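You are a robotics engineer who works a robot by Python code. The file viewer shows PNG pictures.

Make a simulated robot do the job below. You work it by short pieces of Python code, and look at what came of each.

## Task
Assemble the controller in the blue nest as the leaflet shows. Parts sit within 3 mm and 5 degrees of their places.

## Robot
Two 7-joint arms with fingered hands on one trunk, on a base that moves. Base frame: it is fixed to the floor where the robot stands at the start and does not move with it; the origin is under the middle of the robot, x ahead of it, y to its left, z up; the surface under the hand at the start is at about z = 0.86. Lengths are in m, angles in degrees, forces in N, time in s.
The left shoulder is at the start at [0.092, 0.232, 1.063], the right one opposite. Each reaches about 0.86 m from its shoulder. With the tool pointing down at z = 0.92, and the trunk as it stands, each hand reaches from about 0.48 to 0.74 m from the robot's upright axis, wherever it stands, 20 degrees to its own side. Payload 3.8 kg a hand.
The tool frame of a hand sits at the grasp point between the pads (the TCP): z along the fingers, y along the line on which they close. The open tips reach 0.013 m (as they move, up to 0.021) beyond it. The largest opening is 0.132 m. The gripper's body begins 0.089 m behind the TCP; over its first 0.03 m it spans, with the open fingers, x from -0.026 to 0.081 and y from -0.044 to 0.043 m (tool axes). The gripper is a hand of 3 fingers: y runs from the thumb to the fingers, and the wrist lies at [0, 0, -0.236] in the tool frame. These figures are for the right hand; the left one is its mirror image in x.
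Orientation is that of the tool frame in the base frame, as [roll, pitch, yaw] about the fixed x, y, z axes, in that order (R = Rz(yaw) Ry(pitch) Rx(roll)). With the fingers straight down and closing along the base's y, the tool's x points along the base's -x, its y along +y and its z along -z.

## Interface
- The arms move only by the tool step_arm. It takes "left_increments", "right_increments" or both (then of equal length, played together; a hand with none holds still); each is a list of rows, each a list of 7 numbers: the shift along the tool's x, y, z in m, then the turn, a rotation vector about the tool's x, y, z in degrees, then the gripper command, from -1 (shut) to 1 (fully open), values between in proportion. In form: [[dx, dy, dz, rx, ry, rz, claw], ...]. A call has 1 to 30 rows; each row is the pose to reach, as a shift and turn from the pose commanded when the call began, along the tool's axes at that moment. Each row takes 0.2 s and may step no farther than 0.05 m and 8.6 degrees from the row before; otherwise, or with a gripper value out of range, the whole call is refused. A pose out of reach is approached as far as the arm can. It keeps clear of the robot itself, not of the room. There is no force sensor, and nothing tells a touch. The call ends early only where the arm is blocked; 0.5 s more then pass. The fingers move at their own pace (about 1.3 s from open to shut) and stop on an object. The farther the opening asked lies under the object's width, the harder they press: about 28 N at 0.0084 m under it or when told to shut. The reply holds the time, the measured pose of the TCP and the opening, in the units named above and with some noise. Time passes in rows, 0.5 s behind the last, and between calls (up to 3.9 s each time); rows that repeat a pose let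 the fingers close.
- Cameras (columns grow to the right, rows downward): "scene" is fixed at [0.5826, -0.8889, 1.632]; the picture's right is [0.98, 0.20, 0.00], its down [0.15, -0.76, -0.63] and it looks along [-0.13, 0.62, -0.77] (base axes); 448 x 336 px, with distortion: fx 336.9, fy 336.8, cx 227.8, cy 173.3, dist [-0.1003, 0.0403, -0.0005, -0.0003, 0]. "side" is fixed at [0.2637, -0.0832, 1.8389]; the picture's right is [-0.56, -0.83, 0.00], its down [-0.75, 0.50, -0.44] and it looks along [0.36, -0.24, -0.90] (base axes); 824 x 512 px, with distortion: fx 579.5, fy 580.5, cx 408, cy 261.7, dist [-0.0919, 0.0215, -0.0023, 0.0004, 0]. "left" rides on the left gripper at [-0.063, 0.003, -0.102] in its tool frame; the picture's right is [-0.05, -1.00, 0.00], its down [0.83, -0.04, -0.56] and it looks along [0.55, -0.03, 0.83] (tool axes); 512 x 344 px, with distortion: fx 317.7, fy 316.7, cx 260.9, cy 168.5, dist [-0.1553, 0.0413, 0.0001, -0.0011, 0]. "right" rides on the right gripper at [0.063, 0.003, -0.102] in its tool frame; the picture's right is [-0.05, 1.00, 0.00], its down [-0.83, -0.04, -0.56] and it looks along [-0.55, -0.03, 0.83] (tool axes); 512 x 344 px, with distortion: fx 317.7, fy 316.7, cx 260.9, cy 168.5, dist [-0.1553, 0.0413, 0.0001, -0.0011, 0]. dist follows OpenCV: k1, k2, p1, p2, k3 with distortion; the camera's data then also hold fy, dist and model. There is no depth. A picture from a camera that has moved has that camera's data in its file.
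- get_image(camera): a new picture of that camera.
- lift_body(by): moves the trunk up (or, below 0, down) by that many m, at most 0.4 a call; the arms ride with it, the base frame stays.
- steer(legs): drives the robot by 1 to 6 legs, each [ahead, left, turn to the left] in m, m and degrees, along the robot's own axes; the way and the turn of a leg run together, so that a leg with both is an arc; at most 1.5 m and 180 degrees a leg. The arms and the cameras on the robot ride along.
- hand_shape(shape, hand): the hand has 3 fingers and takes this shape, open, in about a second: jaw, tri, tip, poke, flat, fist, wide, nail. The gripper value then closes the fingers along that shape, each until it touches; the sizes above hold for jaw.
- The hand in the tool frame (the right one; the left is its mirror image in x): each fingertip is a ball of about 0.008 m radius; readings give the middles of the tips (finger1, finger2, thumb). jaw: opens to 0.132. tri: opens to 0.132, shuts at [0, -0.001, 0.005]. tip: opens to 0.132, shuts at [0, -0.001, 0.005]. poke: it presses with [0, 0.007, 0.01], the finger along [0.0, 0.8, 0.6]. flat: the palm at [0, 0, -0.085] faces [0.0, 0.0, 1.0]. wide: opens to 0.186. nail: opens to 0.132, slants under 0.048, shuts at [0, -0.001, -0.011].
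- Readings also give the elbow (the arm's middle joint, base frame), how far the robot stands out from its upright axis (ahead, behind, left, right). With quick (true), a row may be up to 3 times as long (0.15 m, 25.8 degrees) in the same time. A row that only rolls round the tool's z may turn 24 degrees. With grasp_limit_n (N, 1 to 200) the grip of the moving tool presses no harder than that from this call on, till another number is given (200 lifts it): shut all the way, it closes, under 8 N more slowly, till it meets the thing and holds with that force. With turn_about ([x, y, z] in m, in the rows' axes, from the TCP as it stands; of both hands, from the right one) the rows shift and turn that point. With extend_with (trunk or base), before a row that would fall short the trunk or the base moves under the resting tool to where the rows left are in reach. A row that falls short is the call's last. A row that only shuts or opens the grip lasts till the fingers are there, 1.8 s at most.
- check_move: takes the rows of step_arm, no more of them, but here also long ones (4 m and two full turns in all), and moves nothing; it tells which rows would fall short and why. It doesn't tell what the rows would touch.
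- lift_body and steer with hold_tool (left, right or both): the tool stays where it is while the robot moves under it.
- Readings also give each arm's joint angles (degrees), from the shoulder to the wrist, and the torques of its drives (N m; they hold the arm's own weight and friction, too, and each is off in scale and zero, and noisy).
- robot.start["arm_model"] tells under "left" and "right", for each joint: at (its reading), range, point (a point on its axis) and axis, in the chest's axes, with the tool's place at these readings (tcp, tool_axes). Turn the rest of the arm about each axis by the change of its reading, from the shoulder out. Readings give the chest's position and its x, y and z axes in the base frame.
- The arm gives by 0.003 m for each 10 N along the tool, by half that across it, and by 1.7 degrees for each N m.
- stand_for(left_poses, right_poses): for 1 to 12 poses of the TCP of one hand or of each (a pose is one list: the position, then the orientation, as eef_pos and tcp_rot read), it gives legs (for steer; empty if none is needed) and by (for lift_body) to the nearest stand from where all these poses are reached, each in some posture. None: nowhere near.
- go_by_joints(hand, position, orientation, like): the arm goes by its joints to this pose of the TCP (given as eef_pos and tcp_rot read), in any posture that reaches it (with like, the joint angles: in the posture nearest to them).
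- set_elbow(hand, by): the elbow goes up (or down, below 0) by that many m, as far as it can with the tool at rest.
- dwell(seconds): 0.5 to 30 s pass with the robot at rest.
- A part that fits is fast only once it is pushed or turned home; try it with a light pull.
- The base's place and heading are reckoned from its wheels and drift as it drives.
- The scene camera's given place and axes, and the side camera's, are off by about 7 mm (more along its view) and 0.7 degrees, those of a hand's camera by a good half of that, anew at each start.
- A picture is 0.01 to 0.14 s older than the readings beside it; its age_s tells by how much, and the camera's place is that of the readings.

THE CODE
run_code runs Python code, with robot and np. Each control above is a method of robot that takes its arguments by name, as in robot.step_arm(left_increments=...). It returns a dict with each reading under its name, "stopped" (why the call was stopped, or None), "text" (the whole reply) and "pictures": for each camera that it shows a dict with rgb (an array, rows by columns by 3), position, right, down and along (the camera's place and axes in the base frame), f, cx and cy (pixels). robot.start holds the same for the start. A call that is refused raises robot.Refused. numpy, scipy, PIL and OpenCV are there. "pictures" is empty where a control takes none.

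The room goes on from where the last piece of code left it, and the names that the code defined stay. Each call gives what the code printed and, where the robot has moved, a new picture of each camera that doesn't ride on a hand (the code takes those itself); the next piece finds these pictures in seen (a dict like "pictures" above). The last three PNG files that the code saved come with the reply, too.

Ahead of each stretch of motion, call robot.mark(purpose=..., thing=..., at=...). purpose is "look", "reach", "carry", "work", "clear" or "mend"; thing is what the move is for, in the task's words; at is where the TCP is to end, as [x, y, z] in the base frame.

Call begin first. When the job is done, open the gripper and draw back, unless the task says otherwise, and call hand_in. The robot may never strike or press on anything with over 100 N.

Request:
begin()

```text
The code runs in /workdir/runs/start0.
time_s: 0.0
left_eef_pos: [0.4371, -0.0464, 1.0934]
left_tcp_rot: [-180.0, 0.0, -179.8]
left_finger_gap: 0.1318
left_shape: jaw
left_fingertips: [[-0.0119, 0.0739, 0.0054], [0.0117, 0.0741, 0.0053], [0.0, -0.075, 0.0041]]
left_joint angles: [139.9, 32.6, -57.6, 78.5, -70.3, 114.8, -4.8]
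left_joint torques: [15.71, 5.87, 5.22, -2.18, -0.18, -0.17, -0.22]
left_elbow: [0.3888, 0.2187, 1.1961]
right_eef_pos: [0.3319, -0.5119, 1.1658]
right_tcp_rot: [180.0, 0.0, -180.0]
right_finger_gap: 0.1319
right_shape: jaw
right_fingertips: [[0.011, 0.0746, 0.0055], [-0.0116, 0.0746, 0.0051], [-0.0001, -0.0747, 0.004]]
right_joint angles: [52.9, 146.7, -21.1, 78.9, -40.8, 107.7, 79.9]
right_joint torques: [1.73, 10.28, 3.21, -1.97, 0.01, 0.21, 0.07]
right_elbow: [0.0598, -0.4433, 1.29]
trunk travel left (down, up): [-0.35, 0.132]
robot x, y, heading: [-0.0002, 0.0005, -0.2]
stands out: [0.524, 0.28, 0.301, 0.596]
chest position: [0.047, 0.0004, 1.0486]
chest axes: [[0.874, 0.0, -0.4859], [0.0, 1.0, 0.0], [0.4859, 0.0, 0.874]]
at 0 s; pictures: scene, side
```

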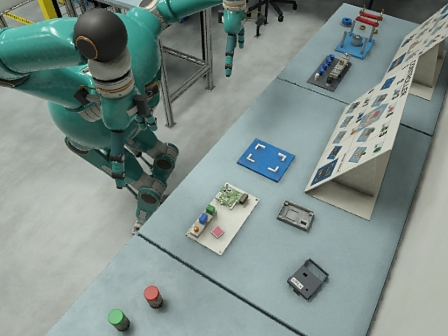

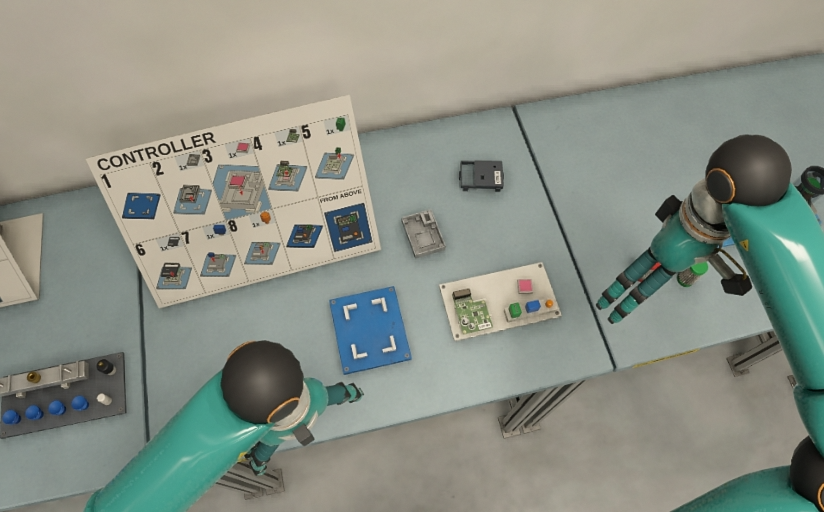

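```python
import numpy as np, cv2, os
from PIL import Image
print(robot.start.keys())
print(robot.start['pictures'].keys())
for k,v in robot.start['pictures'].items():
    print(k,{a:b for a,b in v.items() if a!='rgb'})
print(robot.start['arm_model'])
def save(name,rgb,box=None,s=1):
    im=Image.fromarray(np.asarray(rgb).astype(np.uint8))
    if box: im=im.crop(box)
    if s!=1: im=im.resize((int(im.width*s),int(im.height*s)),Image.BICUBIC)
    im.save(name)
side=robot.start['pictures']['side']
save('a.png',side['rgb'],(80,85,390,315),4)
L=robot.get_image(camera='left'); R=robot.get_image(camera='right')
print(L.keys())
print(L['text'])
save('b.png',L['pictures']['left']['rgb'],None,2)
save('c.png',R['pictures']['right']['rgb'],None,2)
print(os.getcwd(),os.listdir('.'))
```

```text
dict_keys(['stopped', 'text', 'time_s', 'left_eef_pos', 'left_tcp_rot', 'left_finger_gap', 'left_shape', 'left_fingertips', 'left_joint angles', 'left_joint torques', 'left_elbow', 'right_eef_pos', 'right_tcp_rot', 'right_finger_gap', 'right_shape', 'right_fingertips', 'right_joint angles', 'right_joint torques', 'right_elbow', 'trunk travel left (down, up)', 'robot x, y, heading', 'stands out', 'chest position', 'chest axes', 'pictures', 'arm_model'])
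dict_keys(['scene', 'right', 'left', 'side'])
scene {'position': array([ 0.5826, -0.8889,  1.632 ]), 'right': array([0.9799, 0.1996, 0.    ]), 'down': array([ 0.1544, -0.7577, -0.634 ]), 'along': array([-0.1266,  0.6213, -0.7733]), 'f': 336.9, 'cx': 227.8, 'cy': 173.3, 'fy': 336.8, 'dist': array([-0.1003,  0.0403, -0.0005, -0.0003,  0.    ]), 'model': 'radial', 'age_s': 0.112}
right {'position': array([ 0.2666, -0.5071,  1.2681]), 'right': array([ 0.0502,  0.9987, -0.    ]), 'down': array([ 0.8314, -0.0419,  0.5543]), 'along': array([ 0.5535, -0.0279, -0.8324]), 'f': 317.7, 'cx': 260.9, 'cy': 168.5, 'fy': 316.7, 'dist': array([-1.553e-01,  4.130e-02,  1.000e-04, -1.100e-03,  0.000e+00]), 'model': 'radial', 'age_s': 0.021}
left {'position': array([ 0.4986, -0.0419,  1.1967]), 'right': array([ 5.250e-02, -9.986e-01,  7.000e-04]), 'down': array([-0.83  , -0.0433,  0.556 ]), 'along': array([-0.5552, -0.0299, -0.8312]), 'f': 317.7, 'cx': 260.9, 'cy': 168.5, 'fy': 316.7, 'dist': array([-1.553e-01,  4.130e-02,  1.000e-04, -1.100e-03,  0.000e+00]), 'model': 'radial', 'age_s': 0.04}
side {'position': array([ 0.2637, -0.0832,  1.8389]), 'right': array([-0.5584, -0.8296,  0.    ]), 'down': array([-0.7466,  0.5026, -0.4358]), 'along': array([ 0.3615, -0.2434, -0.9   ]), 'f': 579.5, 'cx': 408.0, 'cy': 261.7, 'fy': 580.5, 'dist': array([-0.0919,  0.0215, -0.0023,  0.0004,  0.    ]), 'model': 'radial', 'age_s': 0.055}
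{'left': {'at': [139.92, 32.61, -57.64, 78.51, -70.31, 114.75, -4.81], 'range': [[-66.0, 170.0], [-23.0, 147.0], [-147.0, 147.0], [2.0, 144.0], [-164.0, 164.0], [-115.0, 115.0], [-172.0, 172.0]], 'point': [[0.02, 0.1739, 0.0], [0.0331, 0.2323, 0.0344], [0.0932, 0.2357, 0.1102], [0.2254, 0.2163, 0.2944], [0.232, 0.1367, 0.3541], [0.2045, -0.0464, 0.4358], [0.2312, -0.0464, 0.3877]], 'axis': [[0.0, -0.9553, -0.2955], [-0.7652, -0.1903, 0.6151], [-0.6207, -0.036, -0.7833], [0.738, -0.3644, -0.568], [0.136, 0.9047, -0.4037], [0.871, 0.085, 0.4839], [-0.4857, 0.0003, 0.8742]], 'slides': [False, False, False, False, False, False, False], 'tcp': [0.3192, -0.0464, 0.2292], 'tool_axes': [[-0.8742, -0.0012, -0.4857], [-0.0009, 1.0, -0.0009], [0.4857, -0.0003, -0.8742]]}, 'right': {'at': [52.85, 146.68, -21.06, 78.85, -40.8, 107.71, 79.87], 'range': [[-66.0, 170.0], [-23.0, 147.0], [-147.0, 147.0], [2.0, 144.0], [-164.0, 164.0], [-115.0, 115.0], [-172.0, 172.0]], 'point': [[0.02, -0.1739, 0.0], [0.0363, -0.2405, 0.0077], [-0.0128, -0.3009, 0.0653], [-0.1039, -0.4431, 0.2178], [-0.0592, -0.4769, 0.3003], [0.0768, -0.5108, 0.4463], [0.1035, -0.5108, 0.3982]], 'axis': [[0.0, -0.9553, 0.2955], [-0.6039, -0.2356, -0.7615], [-0.5069, -0.6238, 0.5949], [-0.3571, 0.7801, 0.5137], [0.6718, -0.1676, 0.7216], [0.1538, 0.9844, 0.0855], [0.486, 0.0, -0.874]], 'slides': [False, False, False, False, False, False, False], 'tcp': [0.1916, -0.5108, 0.2397], 'tool_axes': [[-0.874, 0.0001, -0.486], [0.0001, 1.0, 0.0001], [0.486, 0.0, -0.874]]}}
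dict_keys(['stopped', 'text', 'taken', 'pictures'])
taken
/workdir/runs/start0 ['now.json', '.link', '.new', 'a.png', '.mark', 'c.png', '.shown', 'printed.txt', 'pics', 'b.png']
at 0 s; pictures: a.png, b.png, c.png
```

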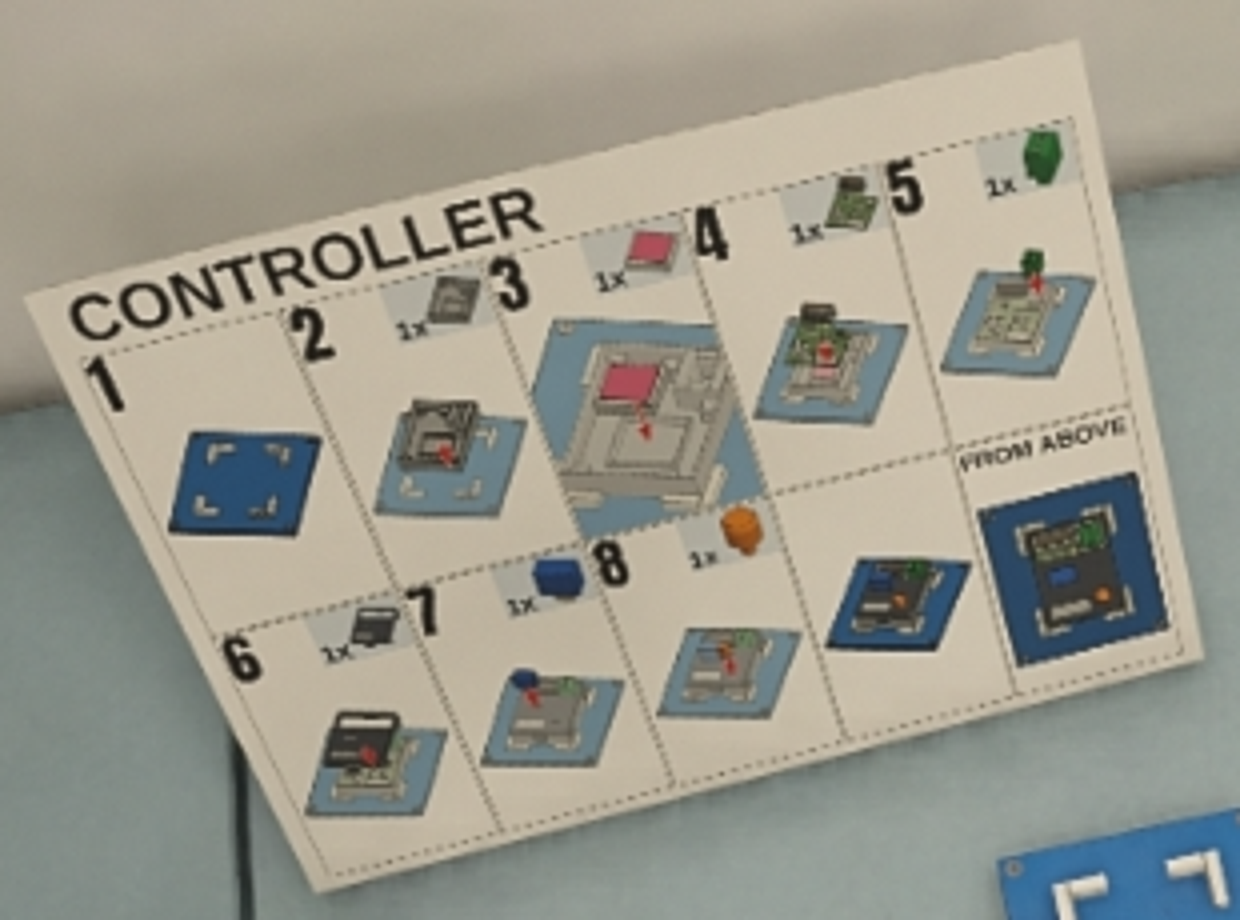

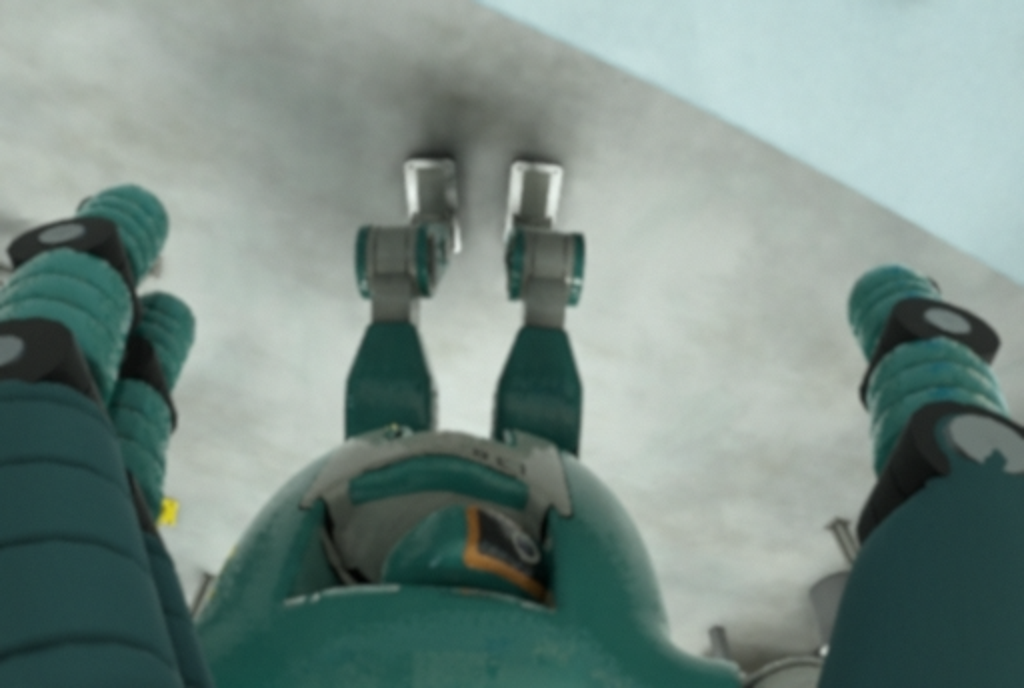

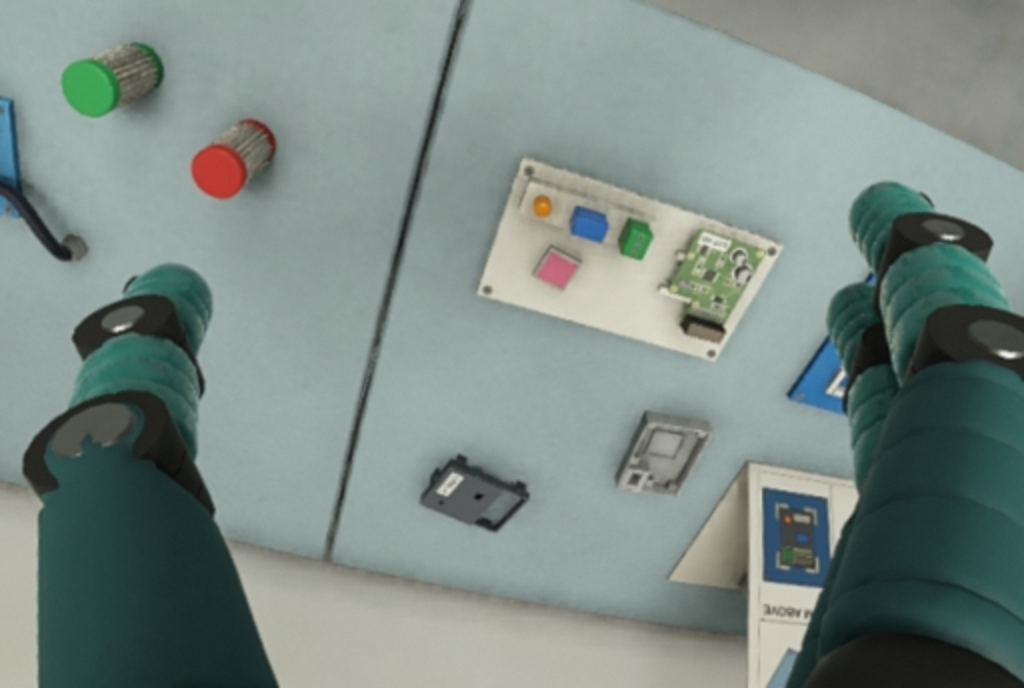

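```python
def grab(cam,n=6):
    ims=[];p=None
    for i in range(n):
        p=robot.get_image(camera=cam)['pictures'][cam]
        ims.append(p['rgb'].astype(np.float32))
    q=dict(p); q['rgb']=np.mean(ims,0); q['ims']=ims
    return q
S0=grab('side',12); R0=grab('right',12); C0=grab('scene',12)
print(np.std(np.array(S0['ims']),0).mean(), np.std(np.array(R0['ims']),0).mean())
print(os.listdir('pics')[:10])
save('a.png',S0['rgb'],(320,145,580,385),5)
save('b.png',R0['rgb'],(195,65,425,300),5)
save('c.png',C0['rgb'],(175,125,345,310),6)
```

```text
0.71990347 6.4442034
['001_scene.png', '021_right.json', '012_side.png', '014_side.png', '016_right.json', '002_left.png', '036_scene.png', '011_side.png', '010_side.png', '009_side.png']
at 0 s; pictures: a.png, b.png, c.png
```

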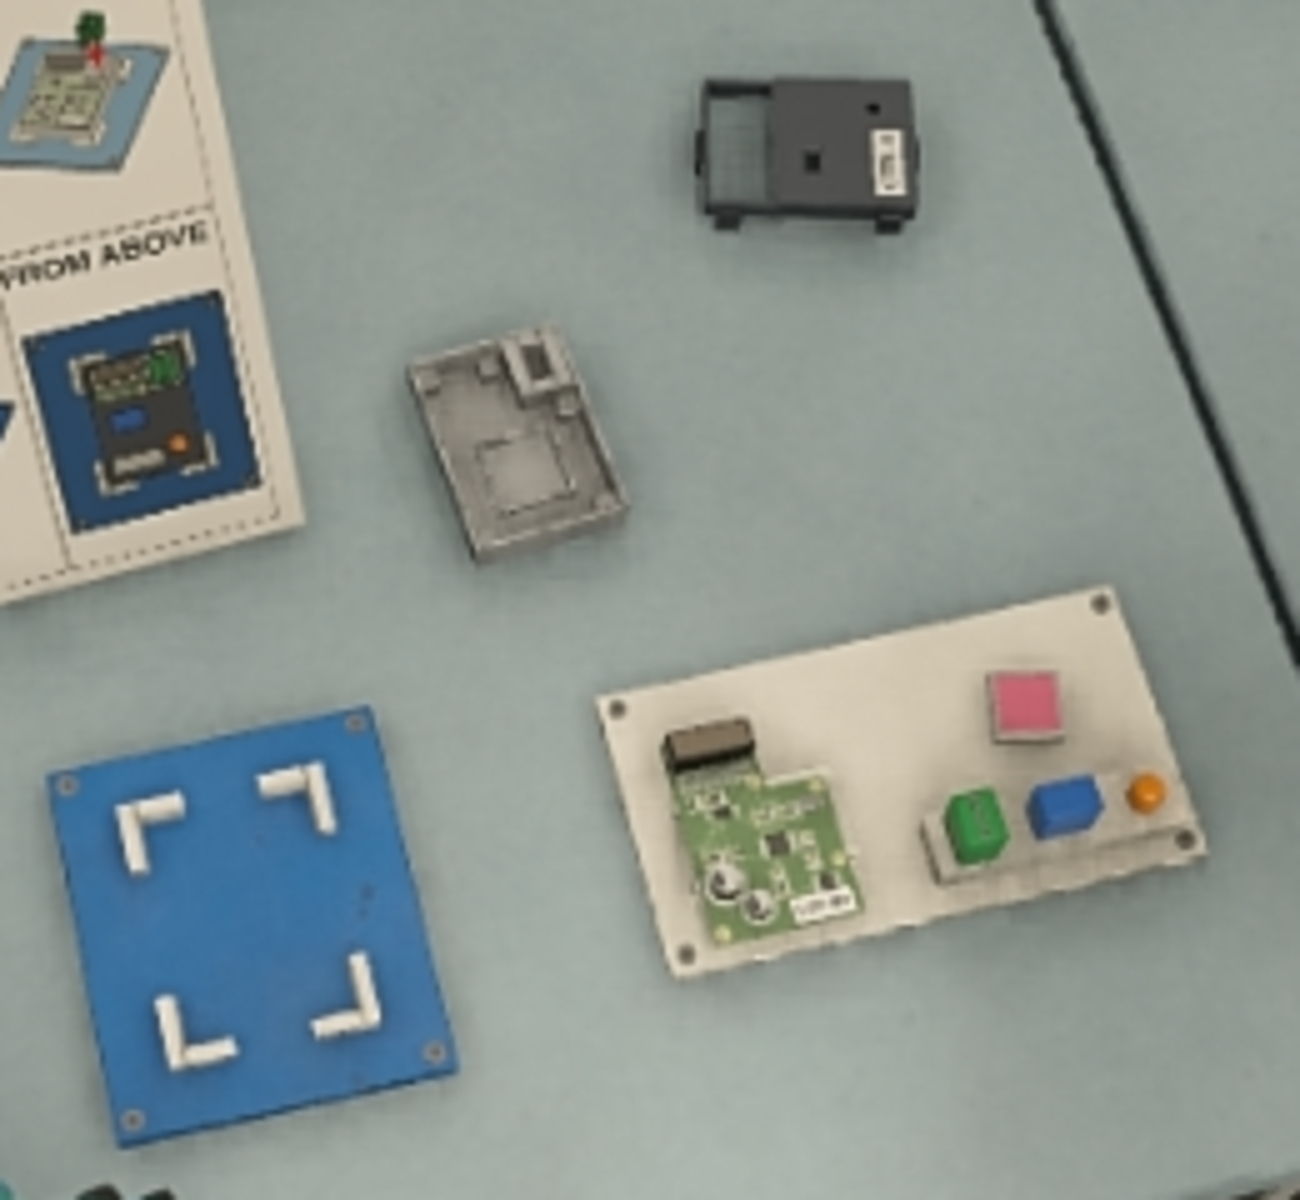

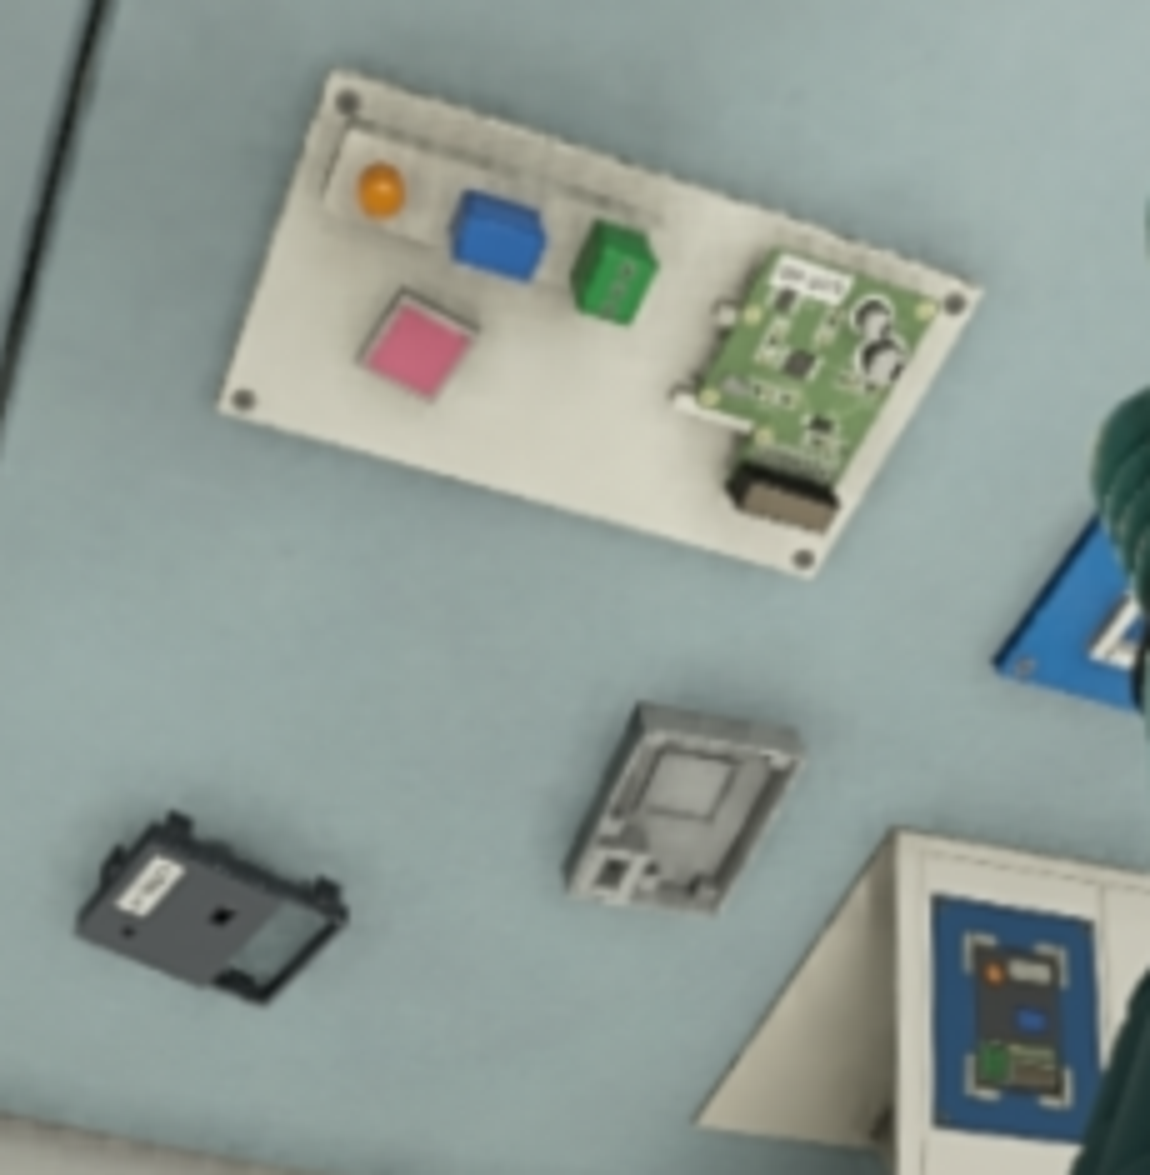

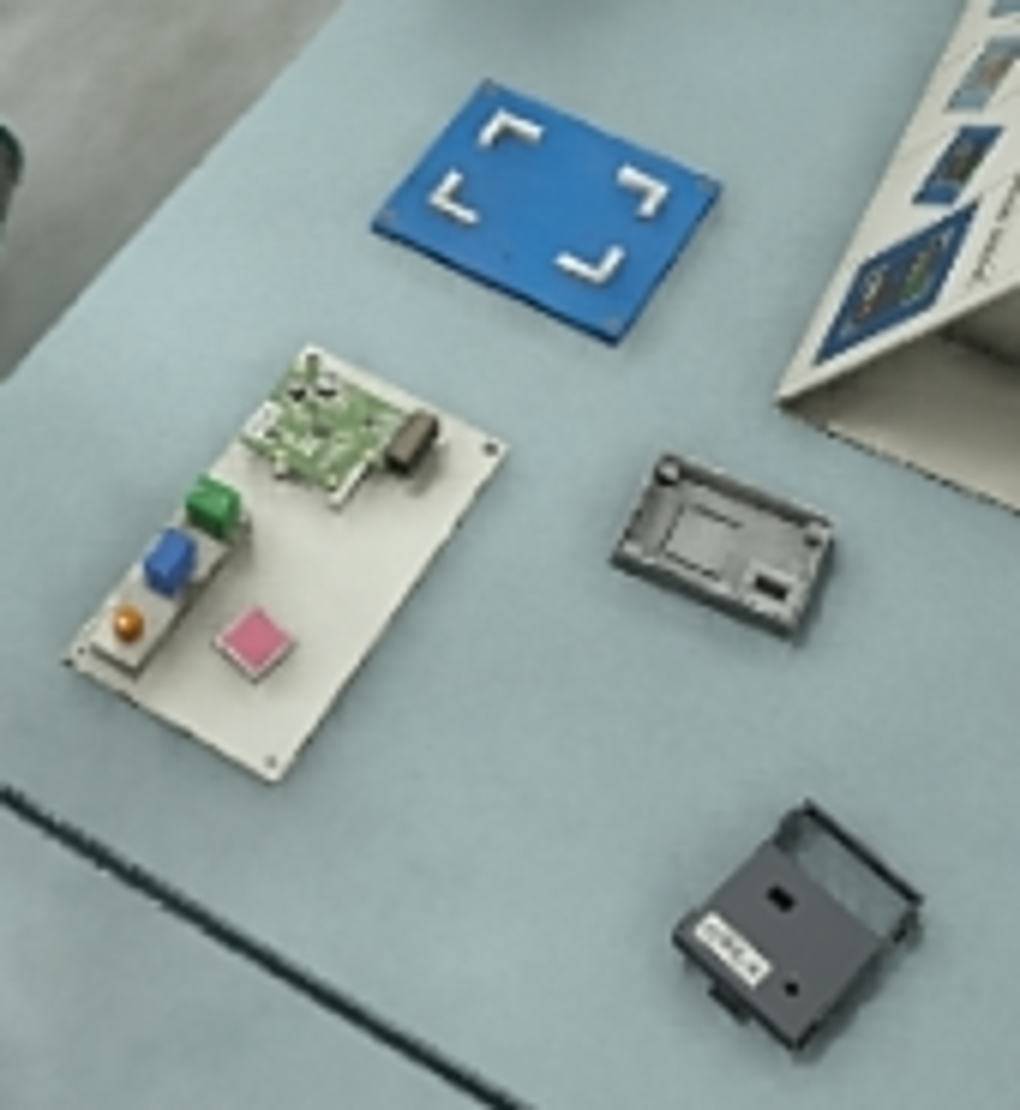

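```python
def K(p): return np.array([[p['f'],0,p['cx']],[0,p.get('fy',p['f']),p['cy']],[0,0,1.]])
def Rc(p):
    M=np.array([p['right'],p['down'],p['along']],float)
    u,_,v=np.linalg.svd(M); return u@v   # world->cam
def proj(p,X):
    X=np.asarray(X,float); sh=X.shape[:-1]
    Y=(X.reshape(-1,3)-p['position'])@Rc(p).T
    x=Y[:,0]/Y[:,2]; y=Y[:,1]/Y[:,2]
    k1,k2,p1,p2,k3=p['dist']; r2=x*x+y*y
    d=1+k1*r2+k2*r2*r2+k3*r2**3
    xd=x*d+2*p1*x*y+p2*(r2+2*x*x); yd=y*d+p1*(r2+2*y*y)+2*p2*x*y
    return np.stack([p['f']*xd+p['cx'],p.get('fy',p['f'])*yd+p['cy']],-1).reshape(sh+(2,))
def ray(p,uv):
    uv=np.asarray(uv,float).reshape(-1,1,2)
    n=cv2.undistortPointsIter(uv,K(p),np.asarray(p['dist'],float),None,None,(cv2.TERM_CRITERIA_COUNT|cv2.TERM_CRITERIA_EPS,50,1e-10)).reshape(-1,2)
    d=np.c_[n,np.ones(len(n))]@Rc(p)
    return d/np.linalg.norm(d,axis=1,keepdims=True)
def onz(p,uv,z):
    d=ray(p,uv); t=(z-p['position'][2])/d[:,2]
    return p['position']+d*t[:,None]
def tri(obs):
    A=np.zeros((3,3));b=np.zeros(3);L=[]
    for p,uv in obs:
        d=ray(p,uv)[0]; M=np.eye(3)-np.outer(d,d); A+=M;b+=M@p['position'];L.append((M,p['position']))
    X=np.linalg.solve(A,b)
    return X,[round(float(np.linalg.norm(M@(X-o)))*1000,2) for M,o in L]
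def sample(p,X,interp=cv2.INTER_CUBIC):
    uv=proj(p,X).astype(np.float32)
    return cv2.remap(np.asarray(p['rgb'],np.float32),uv[...,0],uv[...,1],interp)
def wr(name,im): Image.fromarray(np.clip(im,0,255).astype(np.uint8)).save(name)
np.set_printoptions(precision=4,suppress=True,linewidth=160)
# leaflet corners in side
cs=np.array([[24,297],[1080,40],[1203,657],[318,892]])/4+[80,85]-0.5
n=cv2.undistortPoints(cs.reshape(-1,1,2),K(S0),S0['dist']).reshape(-1,2)
W,H=2400,1500
Hm=cv2.getPerspectiveTransform(np.float32([[0,0],[W,0],[W,H],[0,H]]),np.float32(n))
g=np.stack(np.meshgrid(np.arange(W),np.arange(H)),-1).astype(np.float32)
nn=cv2.perspectiveTransform(g.reshape(-1,1,2),Hm).reshape(H,W,2)
X=np.concatenate([nn,np.ones((H,W,1))],-1)@Rc(S0)+S0['position']
im=sample(S0,X,cv2.INTER_LANCZOS4)
im=im+0.8*(im-cv2.GaussianBlur(im,(0,0),9))
im=im*1.2
wr('a.png',im[150:850,:1480]); wr('b.png',im[150:1480,1380:]); wr('c.png',im[800:1480,:1480])
```

```text
at 0 s; pictures: a.png, b.png, c.png
```

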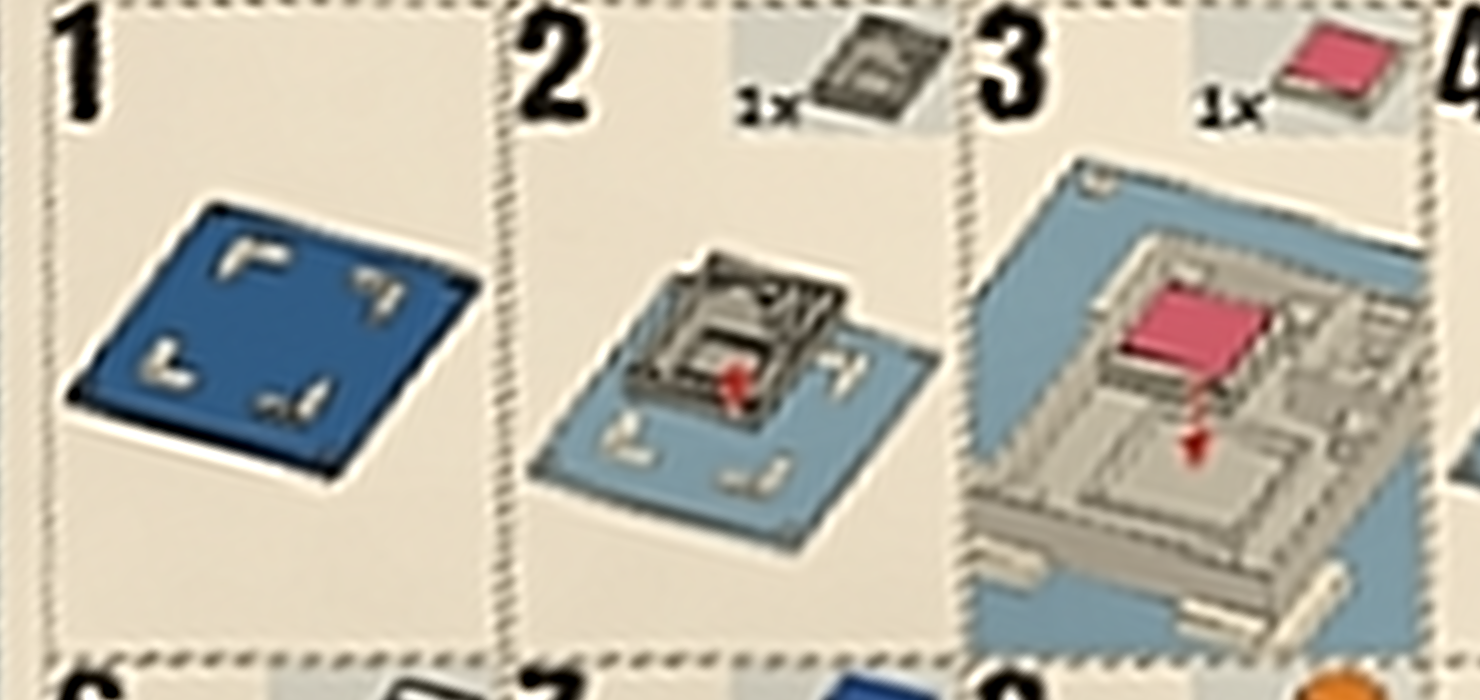

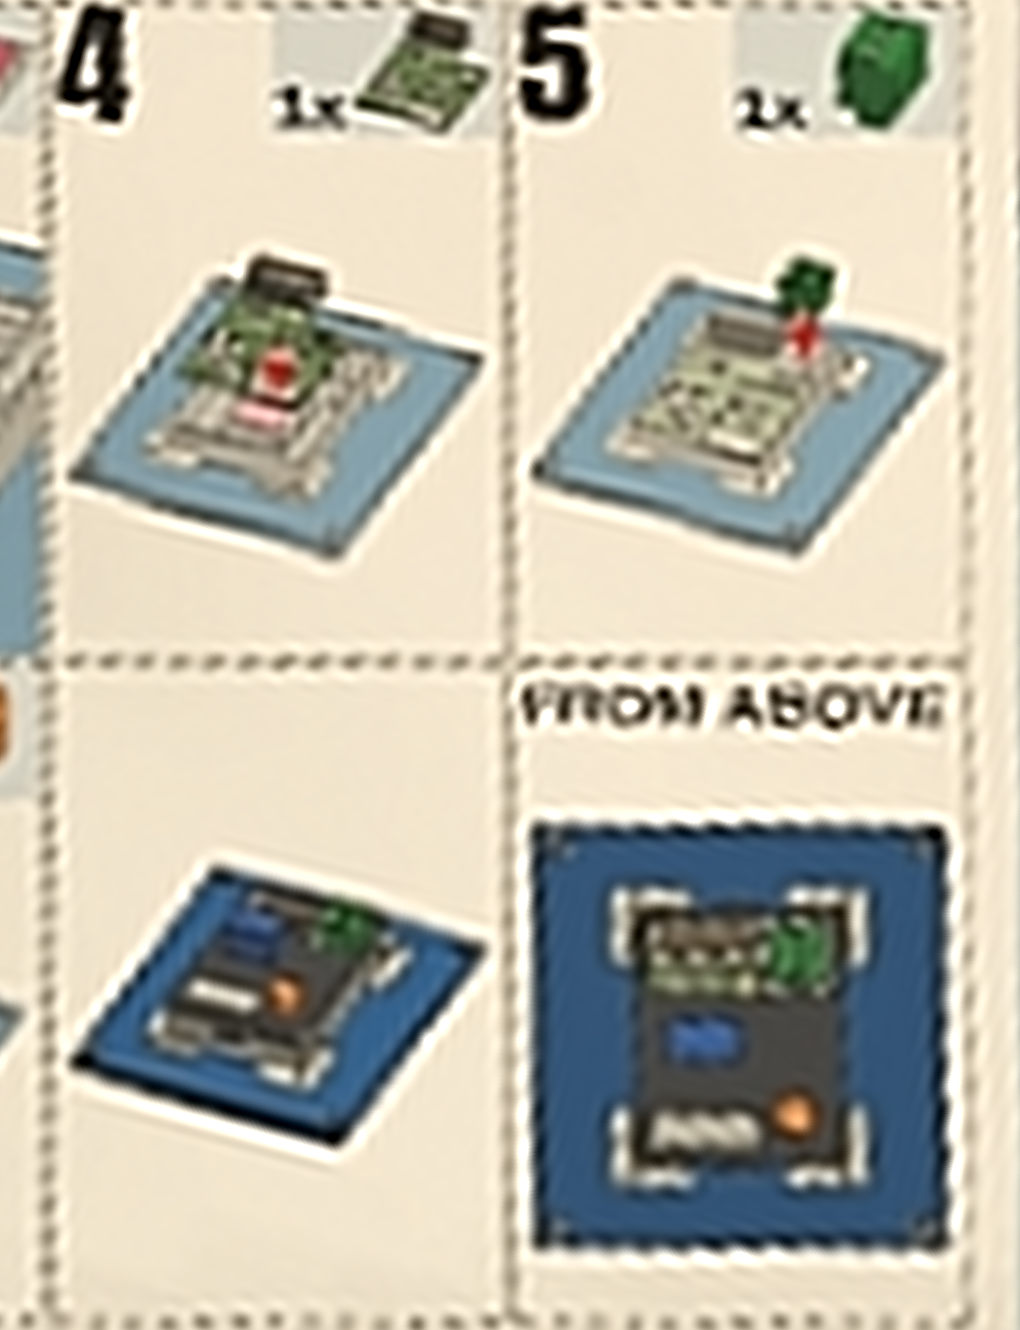

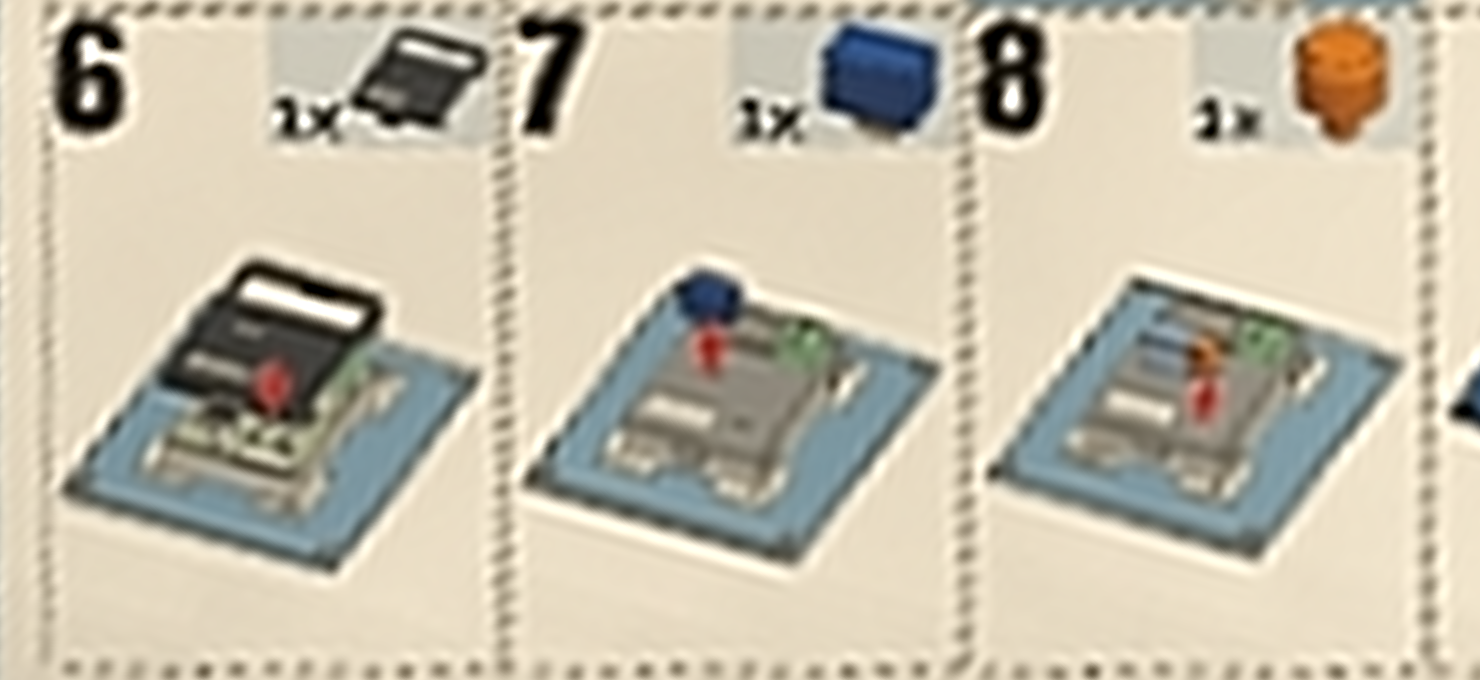

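```python
def sp(u,v): return np.array([320+(u+.5)/5-.5,145+(v+.5)/5-.5])
def rp(u,v): return np.array([195+(u+.5)/5-.5,65+(v+.5)/5-.5])
def cp(u,v): return np.array([175+(u+.5)/6-.5,125+(v+.5)/6-.5])
pts={
 'tFL':dict(S=sp(617,709),R=rp(803,558),C=cp(490,448)),
 'tFR':dict(S=sp(1100,603),R=rp(244,400),C=cp(271,762)),
 'tNR':dict(S=sp(1185,839),R=rp(347,102)),
 'tNL':dict(S=sp(686,954),R=rp(954,302),C=cp(313,358)),
 'nFL':dict(S=sp(67,784),C=cp(706,186)),
 'nFR':dict(S=sp(356,722),C=cp(611,324),R=rp(1023,667)),
 'nNR':dict(S=sp(434,1052),C=cp(389,216)),
 'nNL':dict(S=sp(133,1119),C=cp(491,91)),
 'pink':dict(S=sp(1027,702),R=rp(417,350),C=cp(255,640)),
 'chole1':dict(S=sp(812,161),R=rp(222,915),C=cp(780,897)),
 'chole2':dict(S=sp(873,107),R=rp(128,931),C=cp(791,988)),
 'sock':dict(S=sp(537,360),R=rp(609,873),C=cp(769,585)),
 'conn':dict(S=sp(708,739),R=rp(787,507),C=cp(414,437)),
 'green':dict(S=sp(979,817),R=rp(618,287),C=cp(212,497)),
 'blue':dict(S=sp(1069,801),R=rp(497,248),C=cp(168,553)),
 'orange':dict(S=sp(1148,791),R=rp(381,193),C=cp(127,620)),
}
cams=dict(S=S0,R=R0,C=C0)
for k,v in pts.items():
    X,e=tri([(cams[c],uv) for c,uv in v.items()]); print(k,X,e)
```

```text
tFL [ 0.5589 -0.3679  0.8802] [13.2, 13.32, 9.0]
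tFR [ 0.4933 -0.5374  0.8841] [12.86, 11.97, 5.45]
tNR [ 0.4152 -0.5129  0.8539] [8.19, 8.19]
tNL [ 0.4706 -0.3349  0.8822] [12.6, 12.72, 8.72]
nFL [ 0.6433 -0.1879  0.896 ] [8.17, 8.17]
nFR [ 0.6062 -0.287   0.8811] [13.6, 10.31, 13.41]
nNR [ 0.4923 -0.2408  0.8966] [7.22, 7.22]
nNL [ 0.5287 -0.1447  0.896 ] [7.6, 7.6]
pink [ 0.4761 -0.4881  0.8907] [12.82, 12.07, 6.0]
chole1 [ 0.7    -0.5605  0.89  ] [15.34, 14.29, 8.56]
chole2 [ 0.7066 -0.5955  0.8903] [15.5, 13.95, 8.2]
sock [ 0.6873 -0.4219  0.8888] [15.01, 15.06, 10.23]
conn [ 0.5257 -0.382   0.9002] [12.83, 12.6, 8.41]
green [ 0.4472 -0.438   0.9145] [12.02, 11.5, 6.43]
blue [ 0.4351 -0.4681  0.9141] [11.48, 11.26, 5.9]
orange [ 0.4238 -0.4967  0.905 ] [11.75, 11.37, 5.04]
at 0 s; pictures: none, as the robot has not moved
```

```python
from scipy.optimize import least_squares
from scipy.spatial.transform import Rotation as Ro
def pert(p,d):
    # d: 3 shift (cam axes), 3 rotvec (cam axes)
    q=dict(p); M=Rc(p)
    q['position']=p['position']+d[:3]@M
    M2=Ro.from_rotvec(d[3:]).as_matrix().T@M
    q['right'],q['down'],q['along']=M2
    return q
def refine_blob(p,uv,r=2.2,dark=True):
    g=np.asarray(p['rgb']).mean(2); uv=np.array(uv,float)
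    return uv
names=list(pts)
X0=np.array([tri([(cams[c],uv) for c,uv in pts[k].items()])[0] for k in names])
def res(x):
    d={'S':x[0:6],'R':x[6:12],'C':x[12:18]}; X=x[18:].reshape(-1,3); r=[]
    cc={c:pert(cams[c],d[c]) for c in d}
    for i,k in enumerate(names):
        for c,uv in pts[k].items(): r+=list((proj(cc[c],X[i])-uv)/0.3)
    for c in d:
        s=0.55 if c=='R' else 1
        r+=list(d[c][:3]/(np.array([.004,.004,.008])*s))+list(d[c][3:]/np.radians(0.45*s))
    r+=list((X[:4,2]-X[:4,2].mean())/0.0002)+list((X[4:8,2]-X[4:8,2].mean())/0.0002)
    return np.array(r)
sol=least_squares(res,np.r_[np.zeros(18),X0.ravel()],x_scale=0.01)
print(sol.cost)
for i,c in enumerate('SRC'): print(c,sol.x[6*i:6*i+3]*1000,np.degrees(sol.x[6*i+3:6*i+6]))
X=sol.x[18:].reshape(-1,3)
for k,x in zip(names,X): print(k,x)
print(res(sol.x)[:90].round(1))
```

```text
13.123277312822612
S [1.3605 3.125  6.3847] [-0.6226  0.3916  0.058 ]
R [ 1.4364  1.103  -3.3907] [-0.2757  0.2337 -0.0581]
C [-0.1616  4.6864 -7.3276] [-0.6534  0.2283  0.2477]
tFL [ 0.5594 -0.3687  0.8676]
tFR [ 0.4938 -0.541   0.8677]
tNR [ 0.4049 -0.507   0.8677]
tNL [ 0.4704 -0.3345  0.8677]
nFL [ 0.6448 -0.1889  0.8698]
nFR [ 0.6071 -0.2873  0.8698]
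nNR [ 0.4904 -0.2419  0.8698]
nNL [ 0.528  -0.1443  0.8698]
pink [ 0.4763 -0.4904  0.8745]
chole1 [ 0.7026 -0.5649  0.8773]
chole2 [ 0.7093 -0.6004  0.8776]
sock [ 0.6894 -0.4243  0.8767]
conn [ 0.5261 -0.3827  0.8873]
green [ 0.4467 -0.4389  0.8996]
blue [ 0.4346 -0.4699  0.8981]
orange [ 0.423  -0.4991  0.8876]
[ 0.2 -0.2  0.2  0.3 -0.4 -0.1 -0.2 -0.1 -0.3 -0.1  0.  -0.5 -0.2  0.1 -0.2 -0.1  0.   0.8 -0.2  0.3  0.3  0.5  0.2 -0.3 -0.1 -0.7 -0.   0.2  0.5 -0.5 -0.4
 -0.3 -0.2  0.2 -0.1  0.6  0.1 -0.1 -0.  -0.3 -0.   0.6 -0.3  0.3  0.1 -0.1 -0.  -0.1  0.2  0.  -0.2  0.2 -0.1 -0.2 -0.3 -0.3  0.2 -0.4  0.5  0.3  1.2  0.6
 -0.   1.4 -0.1  0.  -0.2 -0.1  0.1 -0.3 -0.2  0.3 -0.4  0.1  0.1 -0.5  0.1 -1.5  0.8 -0.9  0.1  0.4 -0.   0.1  0.1  0.2 -0.4  0.3  0.3  0.8]
at 0 s; pictures: none, as the robot has not moved
```

```python
dS,dR,dC=sol.x[0:6].copy(),sol.x[6:12].copy(),sol.x[12:18].copy()
S=pert(S0,dS);Rr=pert(R0,dR);C=pert(C0,dC)
TH=np.radians(-21.0)
U=np.array([np.cos(TH),np.sin(TH),0]);V=np.array([-np.sin(TH),np.cos(TH),0]);Z=np.array([0,0,1.])
def toW(X): X=np.asarray(X); return np.stack([X@U,X@V,X[...,2]],-1)
def frW(w): w=np.asarray(w,float); return w[...,0:1]*U+w[...,1:2]*V+w[...,2:3]*Z
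def ortho(p,c,z,half=(0.06,0.06),res=0.0001,grid=0.01,gain=1.0,marks=None):
    # c: (u,v) centre; picture up = +u, left = +v
    nu=int(2*half[0]/res);nv=int(2*half[1]/res)
    uu=c[0]+half[0]-(np.arange(nu)+.5)*res; vv=c[1]+half[1]-(np.arange(nv)+.5)*res
    w=np.stack([*np.meshgrid(uu,vv,indexing='ij'),np.full((nu,nv),z)],-1)
    im=np.clip(sample(p,frW(w))*gain,0,255).astype(np.uint8).copy()
    if grid:
        ov=im.copy()
        for a in np.arange(np.ceil((c[0]-half[0])/grid),(c[0]+half[0])/grid)*grid:
            y=int((c[0]+half[0]-a)/res); cv2.line(ov,(0,y),(nv,y),(255,255,0),1); cv2.putText(im,'%.0f'%(a*1000),(0,y-2),0,0.4,(255,0,0),1); cv2.putText(ov,'%.0f'%(a*1000),(0,y-2),0,0.4,(255,0,0),1)
        for a in np.arange(np.ceil((c[1]-half[1])/grid),(c[1]+half[1])/grid)*grid:
            x=int((c[1]+half[1]-a)/res); cv2.line(ov,(x,0),(x,nu),(255,255,0),1); cv2.putText(im,'%.0f'%(a*1000),(x+2,12),0,0.4,(255,0,0),1); cv2.putText(ov,'%.0f'%(a*1000),(x+2,12),0,0.4,(255,0,0),1)
        im=cv2.addWeighted(im,0.7,ov,0.3,0)
    if marks is not None:
        for m in marks:
            cv2.drawMarker(im,(int((c[1]+half[1]-m[1])/res),int((c[0]+half[0]-m[0])/res)),(255,0,255),cv2.MARKER_CROSS,14,1)
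    return im
for k,x in zip(names,X): print(k,toW(x))
wr('a.png',ortho(S,(0.73,-0.15),0.875,(0.2,0.24),0.00035,0.02,1.2))
wr('b.png',np.hstack([ortho(p,(0.785,-0.135),0.877,(0.055,0.04),0.00015,0.01,1.2) for p in (S,Rr,C)]))
wr('c.png',np.hstack([ortho(p,(0.865,-0.27),0.877,(0.05,0.055),0.0002,0.01,1.2) for p in (S,Rr,C)]))
```

```text
tFL [ 0.6544 -0.1438  0.8676]
tFR [ 0.6548 -0.3281  0.8677]
tNR [ 0.5597 -0.3282  0.8677]
tNL [ 0.559  -0.1437  0.8677]
nFL [0.6697 0.0547 0.8698]
nFR [ 0.6697 -0.0506  0.8698]
nNR [ 0.5445 -0.0501  0.8698]
nNL [0.5447 0.0545 0.8698]
pink [ 0.6204 -0.2872  0.8745]
chole1 [ 0.8583 -0.2756  0.8773]
chole2 [ 0.8774 -0.3064  0.8776]
sock [ 0.7957 -0.149   0.8767]
conn [ 0.6283 -0.1687  0.8873]
green [ 0.5743 -0.2497  0.8996]
blue [ 0.5742 -0.2829  0.8981]
orange [ 0.5738 -0.3144  0.8876]
at 0 s; pictures: a.png, b.png, c.png
```

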